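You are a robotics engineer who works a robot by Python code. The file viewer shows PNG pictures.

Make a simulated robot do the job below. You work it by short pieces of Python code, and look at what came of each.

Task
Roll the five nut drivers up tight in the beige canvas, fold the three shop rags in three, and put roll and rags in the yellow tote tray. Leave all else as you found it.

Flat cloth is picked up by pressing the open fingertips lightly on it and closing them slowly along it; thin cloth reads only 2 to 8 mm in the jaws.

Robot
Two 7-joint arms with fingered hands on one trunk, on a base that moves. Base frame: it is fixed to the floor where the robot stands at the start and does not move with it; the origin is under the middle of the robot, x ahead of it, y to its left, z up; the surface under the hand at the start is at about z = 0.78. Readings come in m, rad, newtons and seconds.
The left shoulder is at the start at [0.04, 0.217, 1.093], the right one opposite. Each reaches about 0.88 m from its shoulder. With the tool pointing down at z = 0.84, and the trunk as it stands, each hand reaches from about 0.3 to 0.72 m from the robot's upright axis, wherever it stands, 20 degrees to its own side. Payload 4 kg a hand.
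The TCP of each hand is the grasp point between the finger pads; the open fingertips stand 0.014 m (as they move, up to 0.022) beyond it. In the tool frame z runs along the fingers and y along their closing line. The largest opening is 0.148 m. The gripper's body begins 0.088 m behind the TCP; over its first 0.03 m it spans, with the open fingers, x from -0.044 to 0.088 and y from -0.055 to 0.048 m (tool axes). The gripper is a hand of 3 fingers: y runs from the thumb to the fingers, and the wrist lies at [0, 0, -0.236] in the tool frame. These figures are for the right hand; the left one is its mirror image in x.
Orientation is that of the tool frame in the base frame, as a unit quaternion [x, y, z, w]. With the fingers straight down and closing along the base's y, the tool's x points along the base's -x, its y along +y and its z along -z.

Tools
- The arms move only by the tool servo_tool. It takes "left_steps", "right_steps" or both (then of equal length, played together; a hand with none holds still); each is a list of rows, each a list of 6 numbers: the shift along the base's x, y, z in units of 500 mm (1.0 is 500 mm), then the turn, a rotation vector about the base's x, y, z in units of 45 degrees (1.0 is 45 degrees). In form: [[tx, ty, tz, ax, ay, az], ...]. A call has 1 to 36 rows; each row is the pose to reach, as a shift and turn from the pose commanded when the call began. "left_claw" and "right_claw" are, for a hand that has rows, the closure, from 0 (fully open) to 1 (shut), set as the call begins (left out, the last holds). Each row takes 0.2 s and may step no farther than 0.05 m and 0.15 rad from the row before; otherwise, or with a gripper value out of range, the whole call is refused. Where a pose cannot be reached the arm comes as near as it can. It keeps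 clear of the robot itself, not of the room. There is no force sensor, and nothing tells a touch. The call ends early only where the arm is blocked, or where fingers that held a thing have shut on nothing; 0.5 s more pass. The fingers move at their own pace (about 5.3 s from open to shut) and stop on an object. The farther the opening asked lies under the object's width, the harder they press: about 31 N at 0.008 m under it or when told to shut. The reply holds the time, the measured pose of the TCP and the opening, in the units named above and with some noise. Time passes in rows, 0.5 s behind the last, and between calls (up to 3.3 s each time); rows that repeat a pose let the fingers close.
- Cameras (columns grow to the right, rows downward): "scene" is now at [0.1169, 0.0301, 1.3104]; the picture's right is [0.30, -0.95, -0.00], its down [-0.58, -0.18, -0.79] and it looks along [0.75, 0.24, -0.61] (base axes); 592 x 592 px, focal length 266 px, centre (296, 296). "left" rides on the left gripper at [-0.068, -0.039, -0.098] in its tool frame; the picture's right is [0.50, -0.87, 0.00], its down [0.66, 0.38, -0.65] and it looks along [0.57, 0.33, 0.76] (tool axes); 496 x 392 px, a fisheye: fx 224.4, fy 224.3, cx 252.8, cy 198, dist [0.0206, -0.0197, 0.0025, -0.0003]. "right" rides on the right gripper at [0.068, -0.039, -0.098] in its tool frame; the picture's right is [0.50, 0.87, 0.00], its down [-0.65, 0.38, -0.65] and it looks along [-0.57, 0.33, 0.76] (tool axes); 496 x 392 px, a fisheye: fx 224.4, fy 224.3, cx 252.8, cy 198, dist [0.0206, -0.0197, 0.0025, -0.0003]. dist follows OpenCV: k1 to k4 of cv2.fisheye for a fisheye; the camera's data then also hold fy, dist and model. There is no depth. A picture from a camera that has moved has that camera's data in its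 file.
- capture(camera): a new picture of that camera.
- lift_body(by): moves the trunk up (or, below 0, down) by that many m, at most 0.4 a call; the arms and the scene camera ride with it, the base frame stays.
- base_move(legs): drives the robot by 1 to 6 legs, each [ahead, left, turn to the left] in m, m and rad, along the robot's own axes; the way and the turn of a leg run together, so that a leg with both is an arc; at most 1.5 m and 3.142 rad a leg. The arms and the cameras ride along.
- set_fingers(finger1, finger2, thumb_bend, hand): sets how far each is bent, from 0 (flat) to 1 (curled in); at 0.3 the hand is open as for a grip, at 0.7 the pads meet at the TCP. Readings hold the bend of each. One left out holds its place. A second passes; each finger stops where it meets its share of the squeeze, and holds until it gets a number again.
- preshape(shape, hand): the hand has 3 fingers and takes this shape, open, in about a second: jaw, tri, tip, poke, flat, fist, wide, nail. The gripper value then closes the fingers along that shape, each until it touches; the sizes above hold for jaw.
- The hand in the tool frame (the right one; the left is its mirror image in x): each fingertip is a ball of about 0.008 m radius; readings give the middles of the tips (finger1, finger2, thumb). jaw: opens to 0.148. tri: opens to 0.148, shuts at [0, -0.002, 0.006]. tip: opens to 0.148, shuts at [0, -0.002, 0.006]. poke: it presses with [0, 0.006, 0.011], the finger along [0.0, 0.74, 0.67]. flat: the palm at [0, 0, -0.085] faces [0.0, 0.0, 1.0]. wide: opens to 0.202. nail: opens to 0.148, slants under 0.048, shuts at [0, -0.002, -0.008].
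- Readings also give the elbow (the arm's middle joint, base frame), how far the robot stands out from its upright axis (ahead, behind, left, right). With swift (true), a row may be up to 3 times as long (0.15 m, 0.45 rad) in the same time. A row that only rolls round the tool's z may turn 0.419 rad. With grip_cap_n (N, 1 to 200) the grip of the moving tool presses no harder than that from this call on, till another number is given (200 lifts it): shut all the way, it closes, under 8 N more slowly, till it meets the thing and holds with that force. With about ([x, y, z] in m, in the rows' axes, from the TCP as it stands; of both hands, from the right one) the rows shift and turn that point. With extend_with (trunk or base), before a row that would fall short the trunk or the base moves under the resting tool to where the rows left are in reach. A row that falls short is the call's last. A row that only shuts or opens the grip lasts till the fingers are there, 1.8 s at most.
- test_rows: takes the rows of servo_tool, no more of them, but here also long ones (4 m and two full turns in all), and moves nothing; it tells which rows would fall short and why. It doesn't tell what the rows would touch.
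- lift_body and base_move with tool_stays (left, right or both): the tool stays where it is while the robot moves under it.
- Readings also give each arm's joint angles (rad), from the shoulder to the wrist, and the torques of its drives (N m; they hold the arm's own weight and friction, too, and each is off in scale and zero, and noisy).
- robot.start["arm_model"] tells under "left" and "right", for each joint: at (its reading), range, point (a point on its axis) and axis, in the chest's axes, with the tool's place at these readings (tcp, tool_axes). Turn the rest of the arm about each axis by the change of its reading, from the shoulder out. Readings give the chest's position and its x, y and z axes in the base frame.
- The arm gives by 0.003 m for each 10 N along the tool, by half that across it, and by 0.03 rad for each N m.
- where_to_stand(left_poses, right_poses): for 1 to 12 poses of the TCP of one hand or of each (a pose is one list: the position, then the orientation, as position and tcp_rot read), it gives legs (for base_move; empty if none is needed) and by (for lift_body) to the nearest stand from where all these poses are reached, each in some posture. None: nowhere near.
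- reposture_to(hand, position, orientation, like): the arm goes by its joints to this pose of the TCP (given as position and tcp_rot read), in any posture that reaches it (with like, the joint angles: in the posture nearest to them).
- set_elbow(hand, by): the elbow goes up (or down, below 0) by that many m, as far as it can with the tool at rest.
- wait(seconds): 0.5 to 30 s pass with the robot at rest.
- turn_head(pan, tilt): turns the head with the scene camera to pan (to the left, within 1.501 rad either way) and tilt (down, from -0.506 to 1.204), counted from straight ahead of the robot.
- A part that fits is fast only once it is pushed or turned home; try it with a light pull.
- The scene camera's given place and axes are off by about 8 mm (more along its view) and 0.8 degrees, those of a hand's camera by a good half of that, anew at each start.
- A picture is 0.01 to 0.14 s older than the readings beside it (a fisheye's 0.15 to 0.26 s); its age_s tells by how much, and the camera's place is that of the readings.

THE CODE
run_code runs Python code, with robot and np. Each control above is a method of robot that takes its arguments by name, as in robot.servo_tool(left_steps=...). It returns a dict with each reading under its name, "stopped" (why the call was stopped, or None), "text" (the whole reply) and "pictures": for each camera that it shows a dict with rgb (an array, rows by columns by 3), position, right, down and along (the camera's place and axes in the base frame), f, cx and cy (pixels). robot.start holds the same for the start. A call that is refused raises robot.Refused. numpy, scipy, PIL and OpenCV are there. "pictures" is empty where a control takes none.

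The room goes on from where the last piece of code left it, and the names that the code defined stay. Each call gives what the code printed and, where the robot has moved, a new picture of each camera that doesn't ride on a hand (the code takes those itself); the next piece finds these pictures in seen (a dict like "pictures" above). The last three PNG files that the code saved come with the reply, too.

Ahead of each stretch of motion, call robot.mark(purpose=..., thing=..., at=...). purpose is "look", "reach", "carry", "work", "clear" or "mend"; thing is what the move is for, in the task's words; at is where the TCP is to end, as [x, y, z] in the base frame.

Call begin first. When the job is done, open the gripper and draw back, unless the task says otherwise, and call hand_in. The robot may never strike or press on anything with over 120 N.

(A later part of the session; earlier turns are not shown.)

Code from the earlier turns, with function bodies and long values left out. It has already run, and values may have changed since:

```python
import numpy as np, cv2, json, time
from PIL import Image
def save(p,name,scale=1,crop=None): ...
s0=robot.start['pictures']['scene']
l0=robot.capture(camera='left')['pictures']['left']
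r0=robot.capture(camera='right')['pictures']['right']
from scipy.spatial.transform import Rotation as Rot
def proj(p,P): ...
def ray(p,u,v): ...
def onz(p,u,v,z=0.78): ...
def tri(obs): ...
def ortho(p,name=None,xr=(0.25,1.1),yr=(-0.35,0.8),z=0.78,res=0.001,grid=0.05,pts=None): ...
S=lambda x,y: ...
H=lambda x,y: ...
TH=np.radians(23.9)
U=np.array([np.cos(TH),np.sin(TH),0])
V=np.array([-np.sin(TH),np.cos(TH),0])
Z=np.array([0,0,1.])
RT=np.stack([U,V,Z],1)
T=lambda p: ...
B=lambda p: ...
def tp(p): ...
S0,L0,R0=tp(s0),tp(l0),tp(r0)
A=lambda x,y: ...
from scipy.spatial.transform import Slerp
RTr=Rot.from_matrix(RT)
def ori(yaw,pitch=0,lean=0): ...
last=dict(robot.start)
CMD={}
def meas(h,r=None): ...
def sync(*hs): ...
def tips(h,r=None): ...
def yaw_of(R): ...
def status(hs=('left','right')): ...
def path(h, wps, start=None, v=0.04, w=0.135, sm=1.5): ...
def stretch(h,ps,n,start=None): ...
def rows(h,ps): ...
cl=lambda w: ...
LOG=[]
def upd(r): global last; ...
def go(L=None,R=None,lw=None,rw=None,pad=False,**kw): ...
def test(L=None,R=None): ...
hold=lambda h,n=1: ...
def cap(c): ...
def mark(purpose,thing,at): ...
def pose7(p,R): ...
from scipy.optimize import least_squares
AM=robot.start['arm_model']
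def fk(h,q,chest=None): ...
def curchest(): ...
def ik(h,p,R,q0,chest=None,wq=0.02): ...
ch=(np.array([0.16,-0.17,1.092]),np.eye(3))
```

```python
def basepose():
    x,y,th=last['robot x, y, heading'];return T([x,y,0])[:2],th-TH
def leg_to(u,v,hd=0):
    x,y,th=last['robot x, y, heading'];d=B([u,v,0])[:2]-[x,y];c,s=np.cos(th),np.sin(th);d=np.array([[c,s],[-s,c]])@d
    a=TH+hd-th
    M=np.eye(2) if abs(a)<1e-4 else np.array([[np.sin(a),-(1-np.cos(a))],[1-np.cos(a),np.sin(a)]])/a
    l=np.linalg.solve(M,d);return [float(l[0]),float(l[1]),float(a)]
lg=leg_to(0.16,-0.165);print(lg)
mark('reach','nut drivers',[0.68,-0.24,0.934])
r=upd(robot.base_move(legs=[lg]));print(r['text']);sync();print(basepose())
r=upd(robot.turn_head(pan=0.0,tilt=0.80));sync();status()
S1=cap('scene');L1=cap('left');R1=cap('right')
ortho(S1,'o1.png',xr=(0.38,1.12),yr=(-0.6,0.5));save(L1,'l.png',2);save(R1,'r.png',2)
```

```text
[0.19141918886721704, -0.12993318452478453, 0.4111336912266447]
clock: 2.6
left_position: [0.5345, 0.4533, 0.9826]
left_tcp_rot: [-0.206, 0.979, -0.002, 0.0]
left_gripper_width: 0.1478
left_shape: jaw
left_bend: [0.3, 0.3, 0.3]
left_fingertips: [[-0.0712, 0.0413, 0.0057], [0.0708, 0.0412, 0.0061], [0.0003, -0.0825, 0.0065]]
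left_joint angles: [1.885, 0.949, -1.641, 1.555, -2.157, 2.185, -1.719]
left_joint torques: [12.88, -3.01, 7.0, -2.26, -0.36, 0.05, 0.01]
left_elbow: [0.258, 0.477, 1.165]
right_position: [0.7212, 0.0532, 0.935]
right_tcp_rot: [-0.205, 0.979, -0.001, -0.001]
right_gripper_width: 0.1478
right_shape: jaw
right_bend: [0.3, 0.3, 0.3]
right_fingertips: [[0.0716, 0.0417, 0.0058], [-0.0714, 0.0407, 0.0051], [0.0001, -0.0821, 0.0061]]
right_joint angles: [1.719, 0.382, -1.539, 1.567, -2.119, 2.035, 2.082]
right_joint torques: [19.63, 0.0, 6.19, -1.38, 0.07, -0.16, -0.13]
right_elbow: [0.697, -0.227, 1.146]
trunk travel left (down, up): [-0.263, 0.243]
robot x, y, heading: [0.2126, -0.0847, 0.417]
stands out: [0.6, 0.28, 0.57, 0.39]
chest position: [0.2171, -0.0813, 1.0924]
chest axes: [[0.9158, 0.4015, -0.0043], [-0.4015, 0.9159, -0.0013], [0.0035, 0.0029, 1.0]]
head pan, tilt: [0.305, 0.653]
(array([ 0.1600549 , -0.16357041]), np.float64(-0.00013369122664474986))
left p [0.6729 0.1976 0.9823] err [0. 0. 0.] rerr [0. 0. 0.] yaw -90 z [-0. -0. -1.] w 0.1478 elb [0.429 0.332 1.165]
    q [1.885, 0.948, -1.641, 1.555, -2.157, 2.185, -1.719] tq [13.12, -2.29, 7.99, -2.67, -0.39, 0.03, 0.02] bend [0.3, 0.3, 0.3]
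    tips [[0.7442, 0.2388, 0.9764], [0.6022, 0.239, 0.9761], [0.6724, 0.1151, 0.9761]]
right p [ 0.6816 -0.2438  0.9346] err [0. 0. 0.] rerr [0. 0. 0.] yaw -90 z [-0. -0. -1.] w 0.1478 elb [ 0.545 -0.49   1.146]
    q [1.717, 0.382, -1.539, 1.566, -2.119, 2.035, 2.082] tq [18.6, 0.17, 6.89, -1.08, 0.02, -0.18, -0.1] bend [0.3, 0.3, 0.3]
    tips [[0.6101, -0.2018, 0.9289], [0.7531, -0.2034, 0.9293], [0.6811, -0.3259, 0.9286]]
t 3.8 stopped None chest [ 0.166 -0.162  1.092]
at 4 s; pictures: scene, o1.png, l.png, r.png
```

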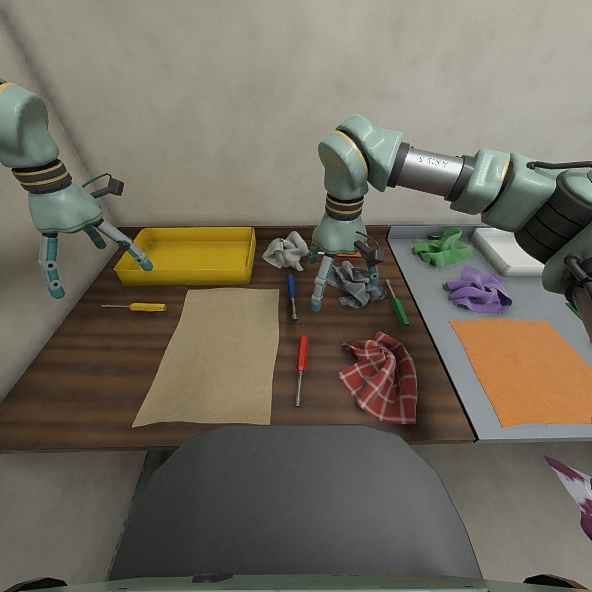

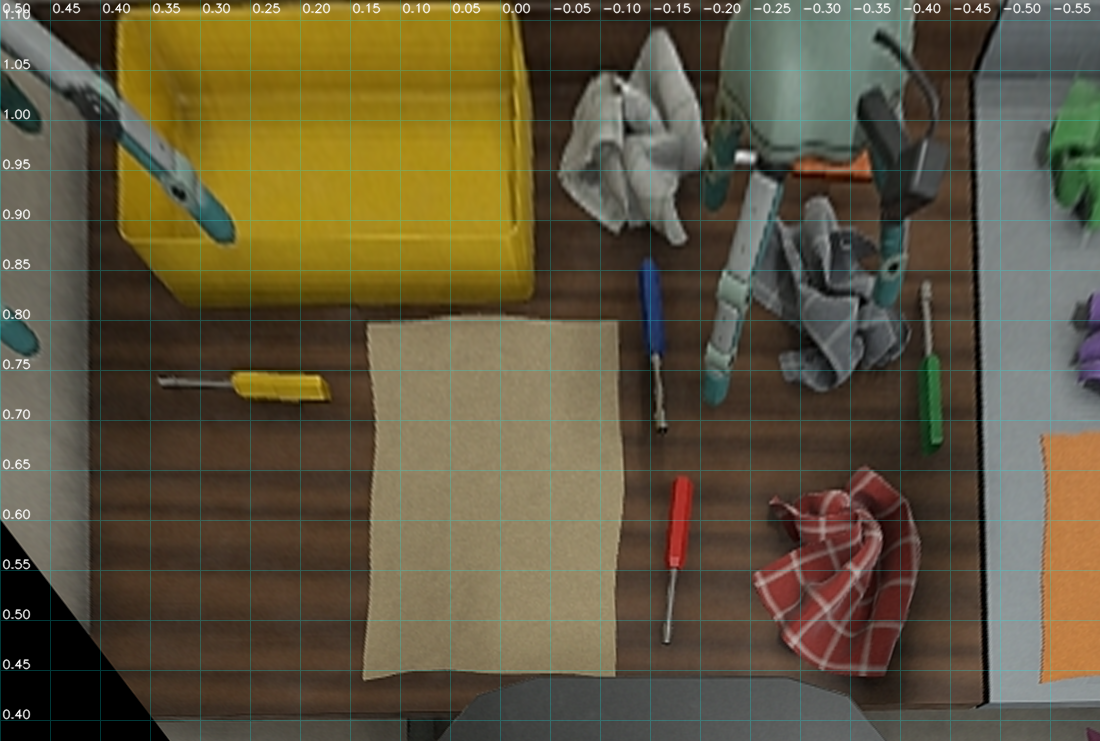

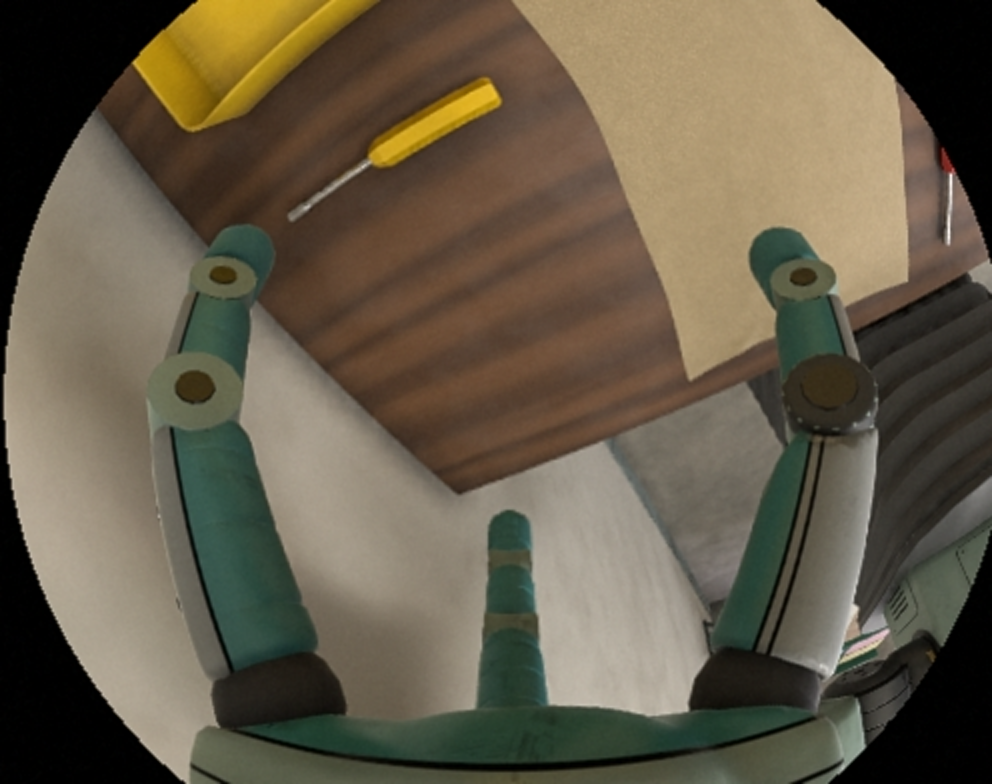

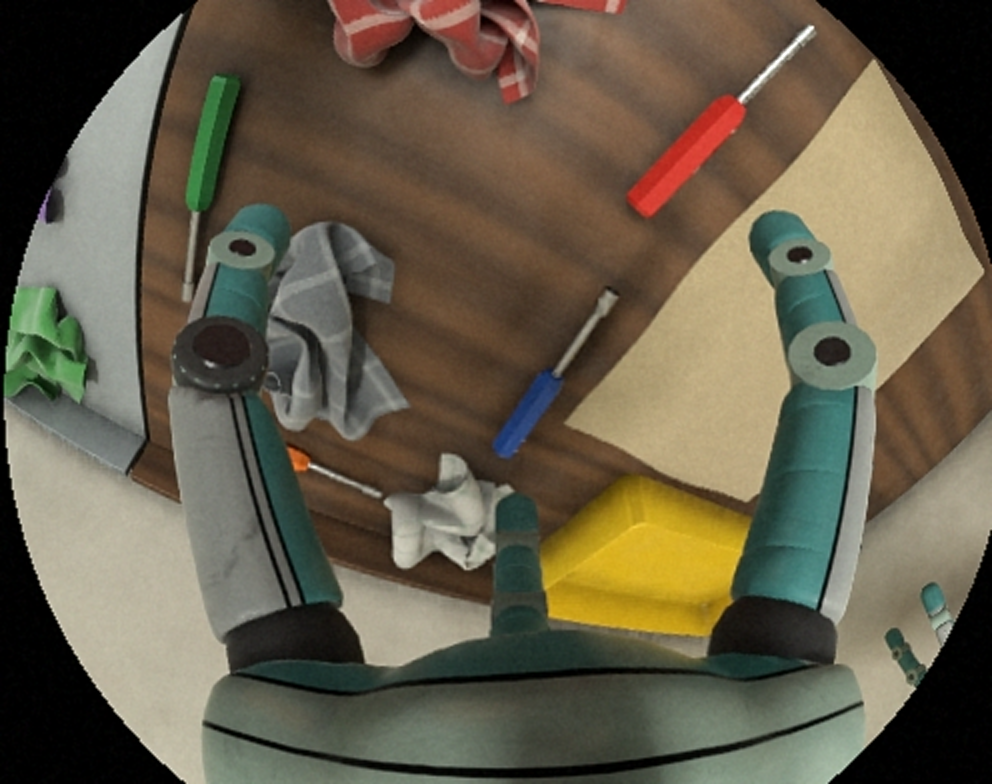

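```python
def overlay(p,pts,name,scale=2,crop=None,rad=None):
    im=p['rgb'];x0,y0=0,0
    if crop: x0,y0,x1,y1=crop;im=im[y0:y1,x0:x1]
    im=cv2.resize(im,None,fx=scale,fy=scale,interpolation=cv2.INTER_CUBIC)
    for P in pts:
        uv=proj(p,P);c=((uv-[x0,y0]+.5)*scale-.5)
        r=3 if rad is None else p['f']*rad/np.linalg.norm(np.array(P)-p['position'])*scale
        cv2.circle(im,(int(round(c[0])),int(round(c[1]))),int(round(r)),(255,0,255),1,cv2.LINE_AA)
    Image.fromarray(im).save(name);return im
overlay(L1,tips('left'),'l.png',3,(40,60,460,330),0.008);overlay(R1,tips('right'),'r.png',3,(40,60,460,330),0.008)
overlay(S1,list(tips('left'))+list(tips('right')),'s.png',3.5,(30,210,440,440),0.008);
```

```text
at 4 s; pictures: l.png, r.png, s.png
```

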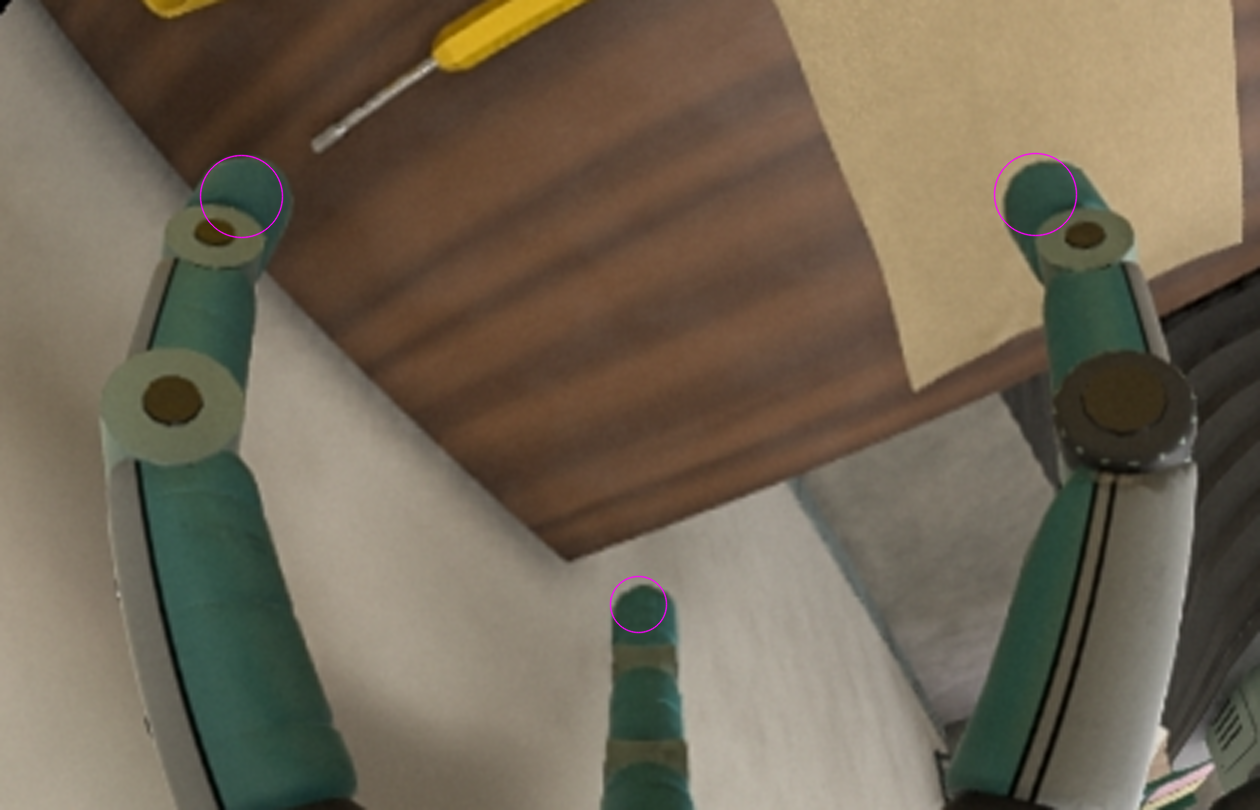

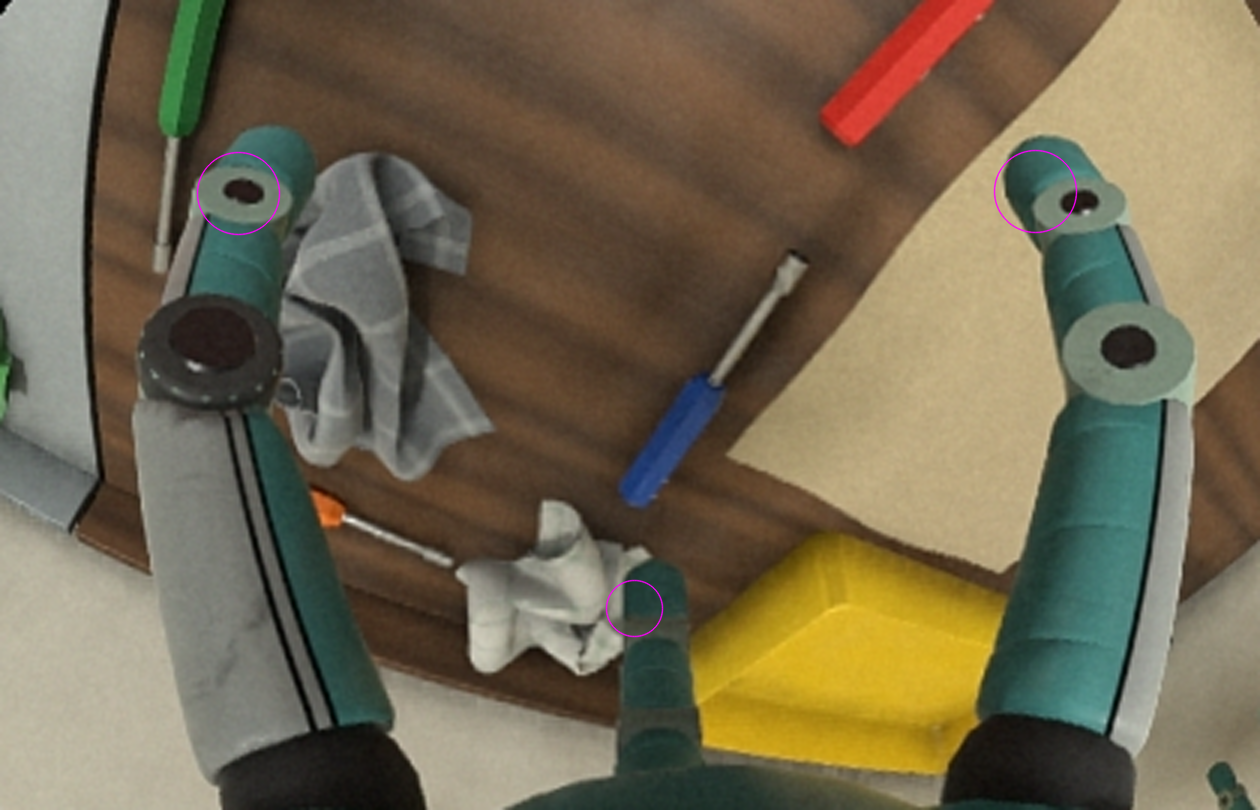

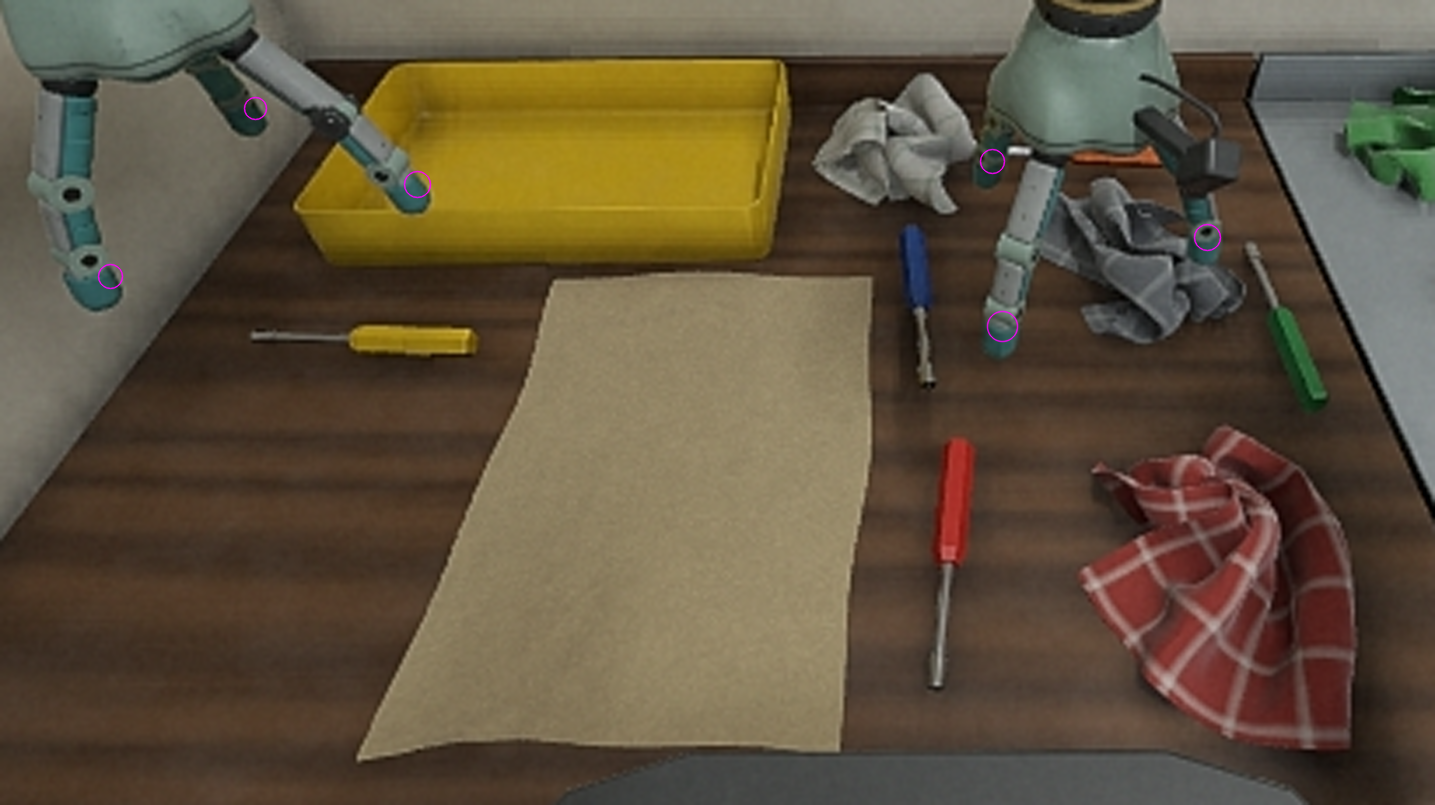

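```python
def C(x0,y0,s): return lambda x,y:(x0+(x+.5)/s-.5,y0+(y+.5)/s-.5)
c0=C(130,220,3.5);c1=C(30,210,3.5);h2=C(0,0,2);h3=C(40,60,3)
CAL={'scene':np.zeros(6),'left':np.zeros(6),'right':np.zeros(6)}
def corr(p,x):
    M=np.stack([p['right'],p['down'],p['along']],1);q=dict(p)
    q['position']=p['position']+M@x[:3];M2=M@Rot.from_rotvec(x[3:]).as_matrix()
    q['right'],q['down'],q['along']=M2.T;return q
VW={'S0':(S0,'scene'),'S1':(S1,'scene'),'L0':(L0,'left'),'L1':(L1,'left'),'R0':(R0,'right'),'R1':(R1,'right')}
tl0,tr0,tl1,tr1=tips('left',robot.start),tips('right',robot.start),tips('left'),tips('right')
KN=[('L1',tl1[0],h3(251,198)),('L1',tl1[2],h3(1047,203)),('L1',tl1[1],h3(643,615)),
    ('R1',tr1[2],h3(271,169)),('R1',tr1[0],h3(1047,178)),('R1',tr1[1],h3(655,590)),
    ('S1',tl1[0],c1(250,122)),('S1',tl1[1],c1(98,292)),('S1',tl1[2],c1(413,197)),('S1',tr1[0],c1(999,340)),('S1',tr1[1],c1(987,175)),('S1',tr1[2],c1(1203,252)),
    ('S0',tl0[0],c0(261,166)),('S0',tl0[1],c0(124,292)),('S0',tl0[2],c0(377,259)),('S0',tr0[0],c0(906,521)),('S0',tr0[1],c0(914,336)),('S0',tr0[2],c0(1155,472))]
KN[0]=('L1',tl1[0],h3(251,198))
for n,P,uv in KN: print(n,(proj(VW[n][0],P)-uv).round(1),end=' ')
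FT=[(0.002,[('S0',c0(263,658)),('L0',h2(664,326)),('R0',h2(948,321)),('S1',c1(358,760)),('L1',h3(916,391)),('R1',h2(983,272))]),
(0.002,[('S0',c0(671,614)),('L0',h2(871,120)),('S1',c1(839,750)),('L1',h3(1243,242)),('R1',h2(875,60))]),
(0.002,[('S0',c0(329,291)),('L0',h2(258,62)),('S1',c1(553,281))]),
(0.002,[('S0',c0(604,269)),('R0',h2(613,549)),('S1',c1(873,277)),('R1',h3(727,456))]),
(None,[('S0',c0(1074,564)),('R0',h2(342,207)),('S1',c1(1350,747))]),
(None,[('S0',c0(833,467)),('R0',h2(535,360)),('S1',c1(1080,575)),('R1',h2(623,12))]),
(0.0,[('L0',h2(500,502)),('L1',h3(568,561)),('S0',(58,441))]),
(None,[('S0',c0(738,554)),('R0',h2(684,292)),('S1',c1(936,686)),('R1',h2(812,30)),('L1',h2(947,243))]),
(None,[('S0',c0(672,343)),('R0',h2(607,493)),('S1',c1(927,384)),('R1',h3(798,258))]),
(None,[('S0',c0(76,349)),('S1',c1(252,336)),('L1',h3(316,147))])]
def bundle():
    X0=np.concatenate([onz(VW[o[0][0]][0],*o[0][1]) for _,o in FT])
    def f(x):
        cal={'scene':x[0:6],'left':x[6:12],'right':x[12:18]};zt=x[18];X=x[19:].reshape(-1,3)
        cam={n:corr(p,cal[c]) for n,(p,c) in VW.items()};r=[]
        for n,P,uv in KN: r+=list((proj(cam[n],P)-uv)/1.0)
        for (dz,o),P in zip(FT,X):
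            for n,uv in o: r+=list((proj(cam[n],P)-uv)/0.6)
            if dz is not None: r.append((P[2]-zt-dz)/0.0007)
        r+=list(x[0:3]/0.007)+list(x[3:6]/0.012)+list(x[6:9]/0.004)+list(x[9:12]/0.007)+list(x[12:15]/0.004)+list(x[15:18]/0.007)
        return np.array(r)
    s=least_squares(f,np.r_[np.zeros(18),0.78,X0],loss='soft_l1');x=s.x
    print('\nrms',np.sqrt((s.fun**2).mean()),np.abs(s.fun).max(),'zt',x[18],'sd',np.sqrt(np.linalg.inv(s.jac.T@s.jac)[18,18]));print(x[:18].reshape(3,6).round(4));print(x[19:].reshape(-1,3).round(4))
    CAL.update({'scene':x[0:6],'left':x[6:12],'right':x[12:18]});return x
xb=bundle()
def cap(c): return corr(tp(robot.capture(camera=c)['pictures'][c]),CAL[c])
S1c,L1c,R1c=cap('scene'),cap('left'),cap('right')
ortho(R1c,'o1.png',xr=(0.45,1.02),yr=(-0.5,0.0),z=xb[18]+0.01,res=0.0005);ortho(S1c,'o2.png',xr=(0.42,1.02),yr=(-0.5,0.4),z=xb[18]+0.01,res=0.0007);ortho(L1c,'o3.png',xr=(0.4,0.85),yr=(-0.2,0.42),z=xb[18]+0.01,res=0.0005);
```

```text
L1 [-3.2 -0.8] L1 [-4.1 -3. ] L1 [-1.8 -3.6] R1 [-10.8   7.9] R1 [-4.1  4.3] R1 [-6.9  6.2] S1 [ 1.4 -4. ] S1 [ 3.5 -4.7] S1 [ 1.2 -3.6] S1 [ 1.  -3.9] S1 [ 1.5 -4. ] S1 [ 1.  -4.3] S0 [ 2.1 -2.3] S0 [ 2.4 -3.3] S0 [ 1.5 -2.8] S0 [ 0.4 -4.1] S0 [ 1.1 -2.6] S0 [-0.1 -3.7] 
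rms 0.5844019236401388 2.3040358242099614 zt 0.7777782843768574 sd 0.001319568580908643
[[ 0.0007 -0.0027  0.0018  0.0082  0.0022  0.0038]
 [-0.0016 -0.002   0.0007 -0.0052 -0.003  -0.0046]
 [-0.0053  0.0034 -0.0027 -0.0075  0.0007 -0.007 ]]
[[ 0.4498  0.1366  0.7798]
 [ 0.4513 -0.1147  0.7801]
 [ 0.8107  0.1344  0.7797]
 [ 0.8124 -0.1198  0.7799]
 [ 0.4493 -0.3819  0.789 ]
 [ 0.5531 -0.2543  0.7814]
 [ 0.4151  0.4108  0.7774]
 [ 0.4823 -0.1667  0.7888]
 [ 0.697  -0.1626  0.785 ]
 [ 0.7434  0.3336  0.7896]]
at 4 s; pictures: o1.png, o2.png, o3.png
```

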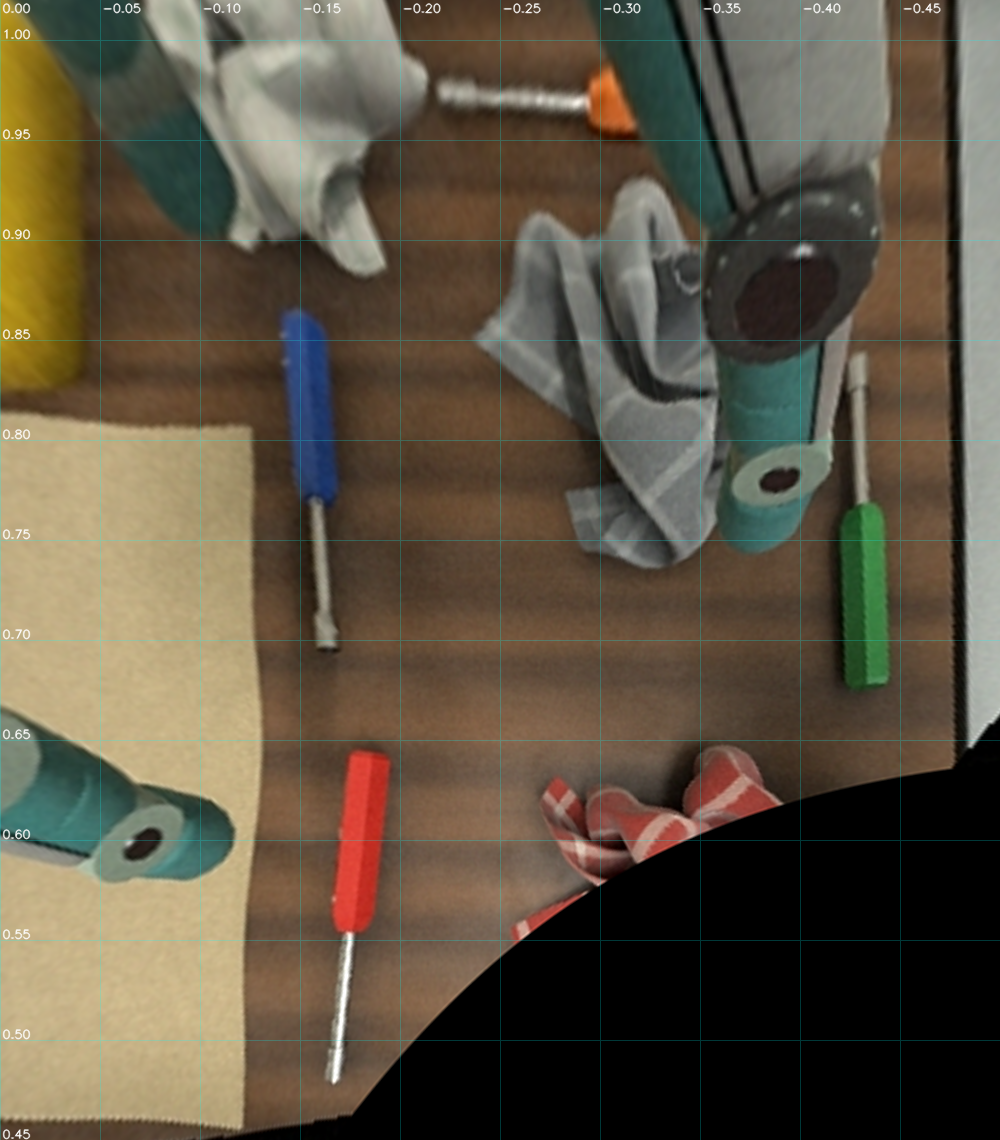

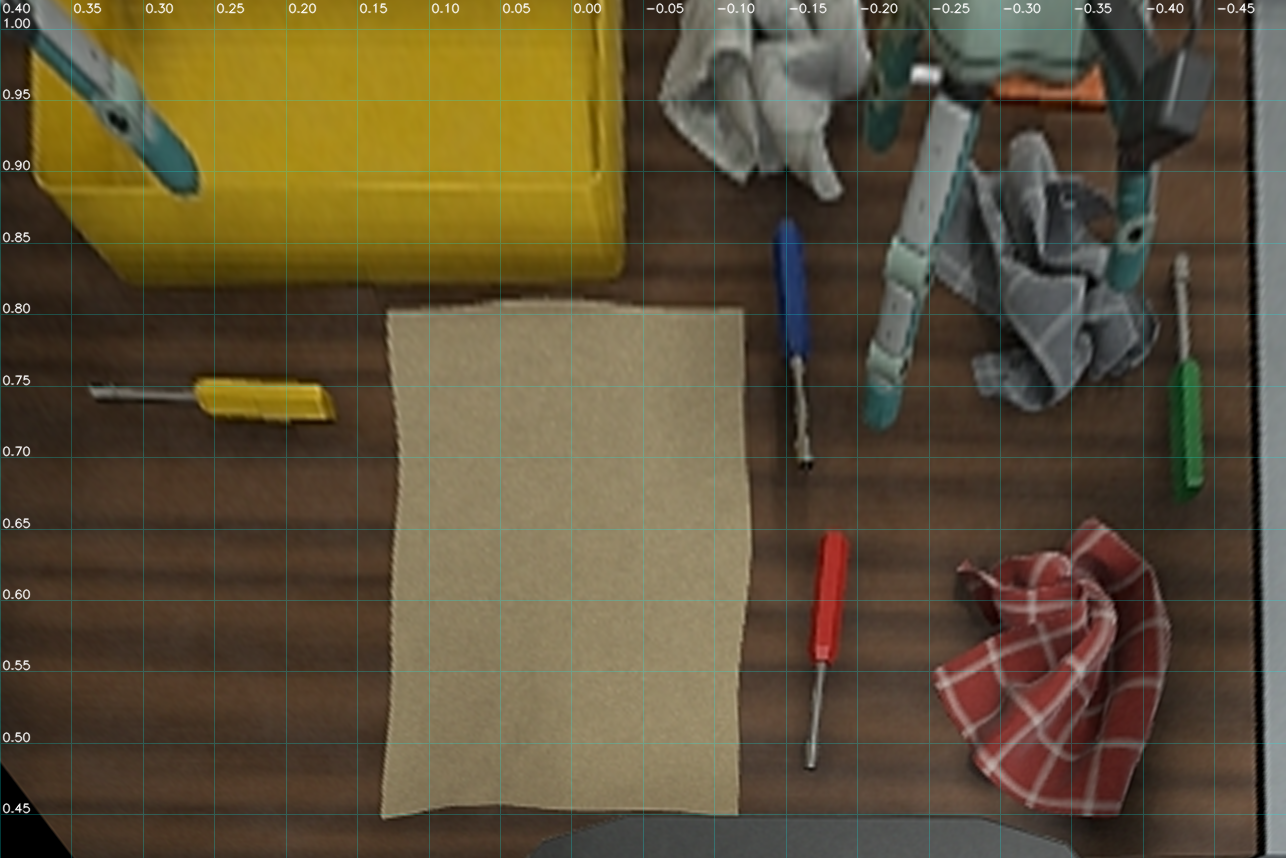

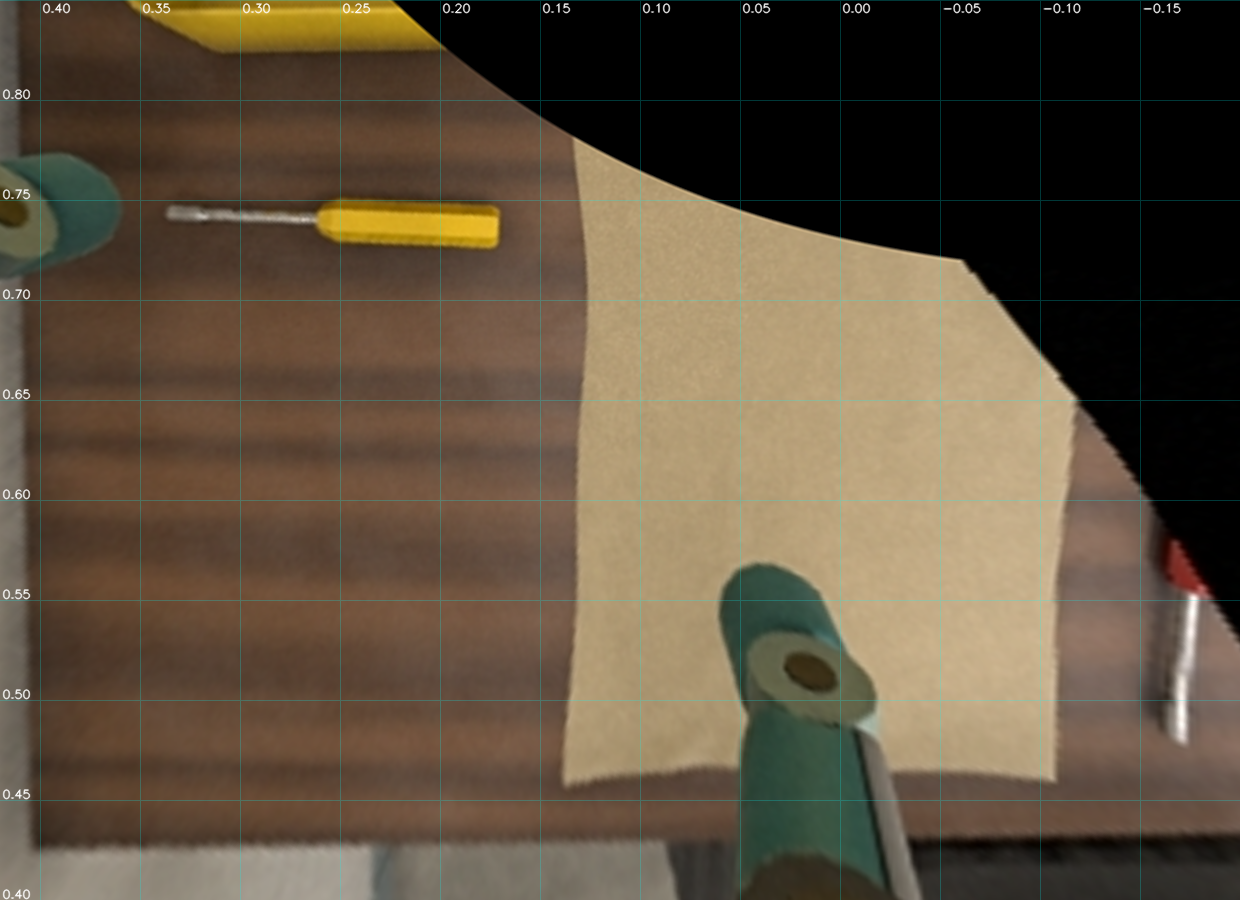

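```python
ZT=0.7785
def grasp_pose(pt,R,zc=None,off=-0.006,tz=0.012):
    # TCP so that the point between the pads (tool y=off, tool z=tz) is at pt
    return np.array(pt)-R.apply([0,off,tz])
Rb=ori(-90+4.2,6);Rg=ori(-90+1.5)
gb=grasp_pose([0.810,-0.1548,ZT+0.0135],Rb);gg=grasp_pose([0.724,-0.432,ZT+0.0115],Rg)
Lp=path('left',[([0.77,-0.08,0.92],Rb),(gb+[0,0,0.045],Rb)],v=0.03)
Rp=path('right',[([0.715,-0.41,0.90],Rg),(gg+[0,0,0.045],Rg)],v=0.025)
print(len(Lp),len(Rp),gb,gg)
test(L=Lp+[(gb,Rb)],R=stretch('right',Rp,len(Lp))+[(gg,Rg)]);
```

```text
16 11 [ 0.80830864 -0.14881611  0.80388833] [ 0.72384294 -0.42600206  0.802     ]
every row is in reach
left fingertips at the last pose, as now bent (base frame): [[0.842, 0.26, 0.807], [0.718, 0.193, 0.792], [0.838, 0.118, 0.8]]
right fingertips at the last pose, as now bent (base frame): [[0.752, -0.091, 0.797], [0.88, -0.03, 0.797], [0.869, -0.172, 0.797]]
at 4 s; pictures: scene
```

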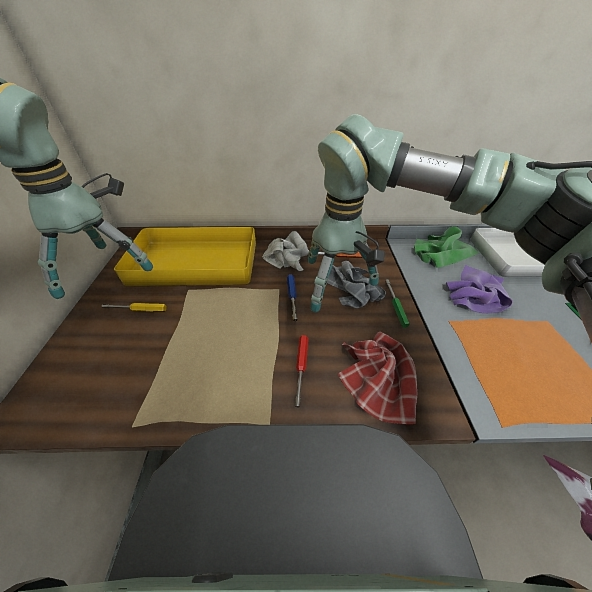

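```python
mark('reach','blue and green nut drivers',gb)
go(L=Lp,R=Rp,lw=0.062,rw=0.062);status()
print(last['left_fingertips'],last['right_fingertips'])
Lc,Rc=cap('left'),cap('right')
def oview(p,c,name,z,half=0.11,res=0.0004,pts=None,grid=0.02):
    return ortho(p,name,xr=(c[0]-half,c[0]+half),yr=(c[1]-half,c[1]+half),z=z,res=res,pts=pts,grid=grid)
a=oview(Lc,gb,None,ZT+0.01,pts=tips('left'));b=oview(Rc,gg,None,ZT+0.01,pts=tips('right'))
def side(ims,name):
    h=max(i.shape[0] for i in ims);Image.fromarray(np.hstack([np.pad(i,((0,h-i.shape[0]),(0,4),(0,0))) for i in ims])).save(name)
side([a,b],'o.png');side([overlay(Lc,tips('left'),'x.png',1.5,rad=0.008),overlay(Rc,tips('right'),'x.png',1.5,rad=0.008)],'x.png')
```

```text
left p [ 0.8073 -0.1503  0.85  ] err [-1.  -1.5  1.1] rerr [ 0.   0.1 -0.1] yaw -86 z [ 0.1   0.   -0.99] w 0.061 elb [0.567 0.036 1.086]
    q [1.546, 0.04, -1.531, 0.867, -2.269, 1.827, -1.241] tq [18.79, 0.9, 5.94, -0.78, -0.45, 0.07, -0.01] bend [0.53, 0.54, 0.53]
    tips [[0.8403, -0.1286, 0.8472], [0.774, -0.1337, 0.84], [0.8106, -0.1888, 0.844]]
right p [ 0.7228 -0.427   0.8481] err [-1.1 -1.   1.1] rerr [ 0.1 -0.2 -0.2] yaw -89 z [ 0.  0. -1.] w 0.0621 elb [ 0.496 -0.597  1.098]
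    q [1.593, 0.71, -1.627, 1.484, -2.142, 1.847, 1.731] tq [19.23, 0.39, 6.43, -0.42, 0.08, -0.12, -0.05] bend [0.53, 0.53, 0.53]
    tips [[0.6892, -0.4088, 0.8421], [0.7563, -0.4075, 0.8424], [0.7241, -0.4666, 0.8421]]
t 8.4 stopped None chest [ 0.167 -0.165  1.093]
[[-0.034, 0.0193, 0.0062], [0.0329, 0.019, 0.0065], [0.0002, -0.0386, 0.0063]] [[0.0332, 0.019, 0.0059], [-0.0339, 0.0188, 0.0059], [-0.0004, -0.0396, 0.006]]
at 8 s; pictures: scene, o.png, x.png
```

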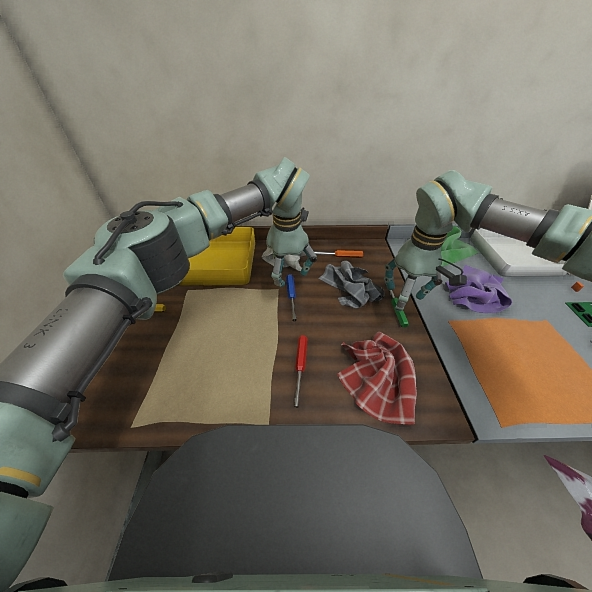

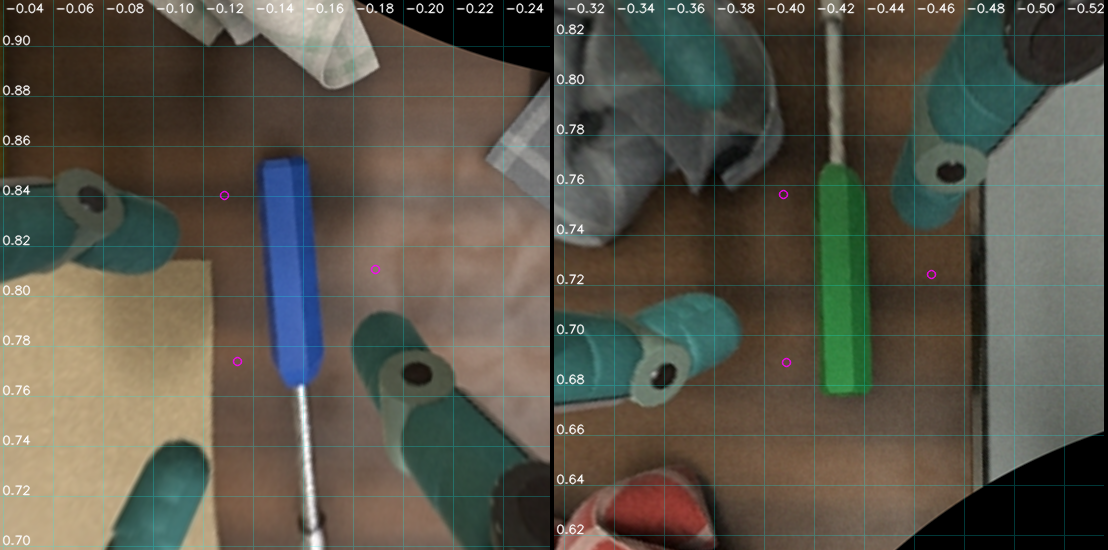

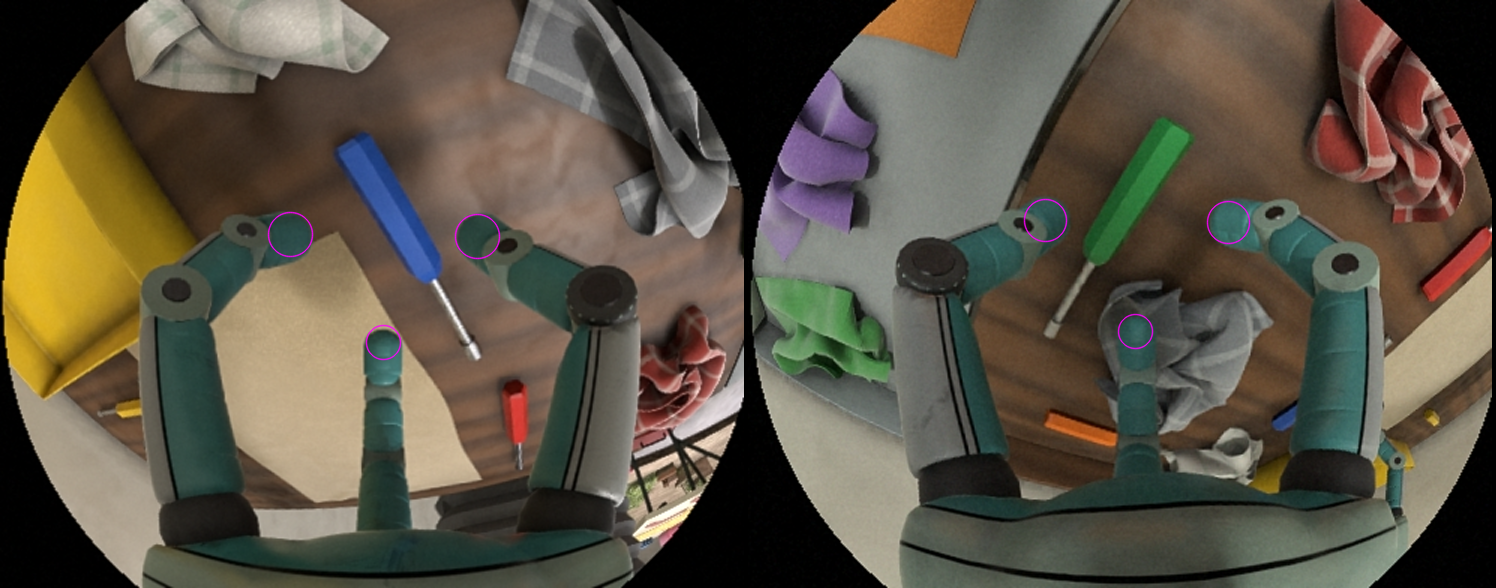

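```python
def grasp_pose(pt,R,off=-0.006,tz=0.006): return np.array(pt)-R.apply([0,off,tz])
gb=grasp_pose([0.812,-0.1555,ZT+0.0125],Rb);gg=grasp_pose([0.724,-0.4325,ZT+0.0105],Rg)
go(L=path('left',[(gb,Rb)],v=0.02),R=path('right',[(gg,Rg)],v=0.02));status()
go(L=hold('left'),R=hold('right'),lw=0.015,rw=0.015,grip_cap_n=15);status()
Lc,Rc=cap('left'),cap('right')
side([overlay(Lc,tips('left'),'x.png',1.5,rad=0.008),overlay(Rc,tips('right'),'x.png',1.5,rad=0.008)],'x.png')
```

```text
left p [ 0.81   -0.151   0.7986] err [-1.  -1.5  1.7] rerr [ 0.   0.1 -0.1] yaw -86 z [ 0.1   0.   -0.99] w 0.061 elb [0.565 0.028 1.055]
    q [1.463, 0.017, -1.539, 0.812, -2.278, 1.733, -1.225] tq [18.58, -0.12, 5.55, -0.74, -0.45, -0.18, -0.07] bend [0.53, 0.54, 0.53]
    tips [[0.843, -0.1293, 0.7958], [0.7766, -0.1344, 0.7886], [0.8132, -0.1895, 0.7926]]
right p [ 0.7228 -0.4273  0.7968] err [-1.1 -0.8  1.8] rerr [ 0.1 -0.2 -0.1] yaw -89 z [ 0.  0. -1.] w 0.0621 elb [ 0.496 -0.595  1.068]
    q [1.491, 0.703, -1.621, 1.466, -2.169, 1.752, 1.77] tq [18.25, 0.37, 6.68, -0.35, -0.02, -0.22, -0.03] bend [0.53, 0.53, 0.53]
    tips [[0.6891, -0.4091, 0.7908], [0.7562, -0.4076, 0.7911], [0.7242, -0.4668, 0.7908]]
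t 9.8 stopped None chest [ 0.167 -0.165  1.093]
left p [ 0.81   -0.1511  0.7993] err [-0.9 -1.6  2.4] rerr [-0.1  0.1 -0.1] yaw -86 z [ 0.1  -0.   -0.99] w 0.0211 elb [0.566 0.027 1.055]
    q [1.464, 0.017, -1.539, 0.81, -2.278, 1.733, -1.227] tq [18.0, 0.62, 4.75, -1.06, -0.46, 0.07, -0.1] bend [0.65, 0.67, 0.65]
    tips [[0.8245, -0.1398, 0.795], [0.7979, -0.1423, 0.7941], [0.8124, -0.1707, 0.7936]]
right p [ 0.7226 -0.4273  0.7968] err [-1.3 -0.8  1.8] rerr [-0.  -0.2 -0.2] yaw -89 z [ 0. -0. -1.] w 0.0256 elb [ 0.496 -0.595  1.068]
    q [1.491, 0.703, -1.621, 1.466, -2.169, 1.752, 1.77] tq [19.02, 0.2, 6.22, 0.28, 0.02, -0.16, -0.13] bend [0.71, 0.71, 0.63]
    tips [[0.7156, -0.4183, 0.7969], [0.729, -0.4185, 0.7959], [0.7233, -0.4473, 0.7912]]
t 11.5 stopped None chest [ 0.166 -0.165  1.093]
at 11 s; pictures: scene, x.png
```

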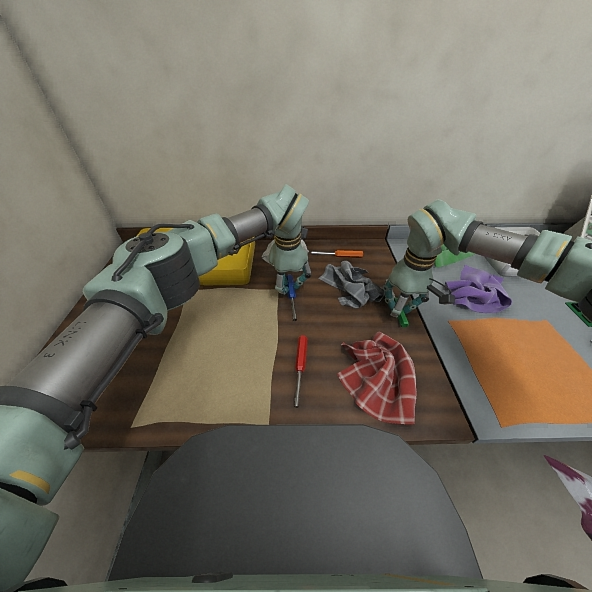

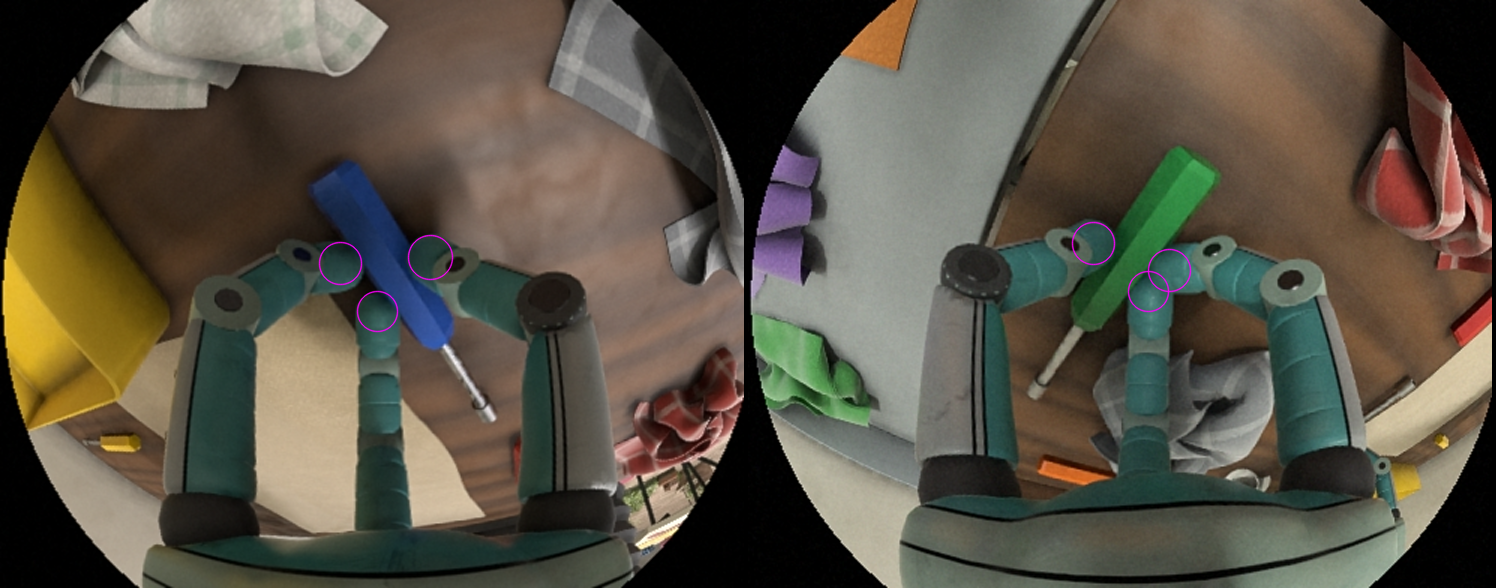

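```python
mark('carry','blue and green nut drivers',[0.54,-0.04,0.80])
go(L=path('left',[(gb+[-0.004,0,0.03],Rb)],v=0.02),R=path('right',[(gg+[0,0,0.03],Rg)],v=0.02));status()
Lc,Rc=cap('left'),cap('right');Sc=cap('scene')
side([overlay(Lc,tips('left'),'x.png',3,(130,60,380,320),rad=0.008),overlay(Rc,tips('right'),'x.png',3,(130,60,380,320),rad=0.008)],'x.png')
save(Sc,'s.png',5,(240,220,470,350))
```

```text
left p [ 0.8057 -0.1504  0.8277] err [-1.2 -0.9  0.8] rerr [ 0.   0.1 -0.2] yaw -86 z [ 0.1   0.   -0.99] w 0.0206 elb [0.566 0.037 1.068]
    q [1.494, 0.042, -1.499, 0.874, -2.323, 1.813, -1.23] tq [19.65, 0.35, 6.53, -0.08, -0.58, 0.01, 0.08] bend [0.66, 0.67, 0.65]
    tips [[0.8182, -0.1389, 0.8242], [0.795, -0.1412, 0.8224], [0.8081, -0.17, 0.8219]]
right p [ 0.7224 -0.4276  0.8261] err [-1.5 -1.1  1.1] rerr [ 0.1 -0.1 -0.2] yaw -89 z [ 0.  0. -1.] w 0.0226 elb [ 0.496 -0.597  1.085]
    q [1.546, 0.71, -1.623, 1.482, -2.154, 1.806, 1.749] tq [18.96, -0.22, 6.85, 0.03, 0.02, -0.03, -0.04] bend [0.67, 0.67, 0.64]
    tips [[0.7106, -0.4174, 0.8222], [0.7331, -0.4173, 0.8221], [0.7228, -0.4468, 0.8204]]
t 12.9 stopped None chest [ 0.167 -0.165  1.093]
at 13 s; pictures: scene, x.png, s.png
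```

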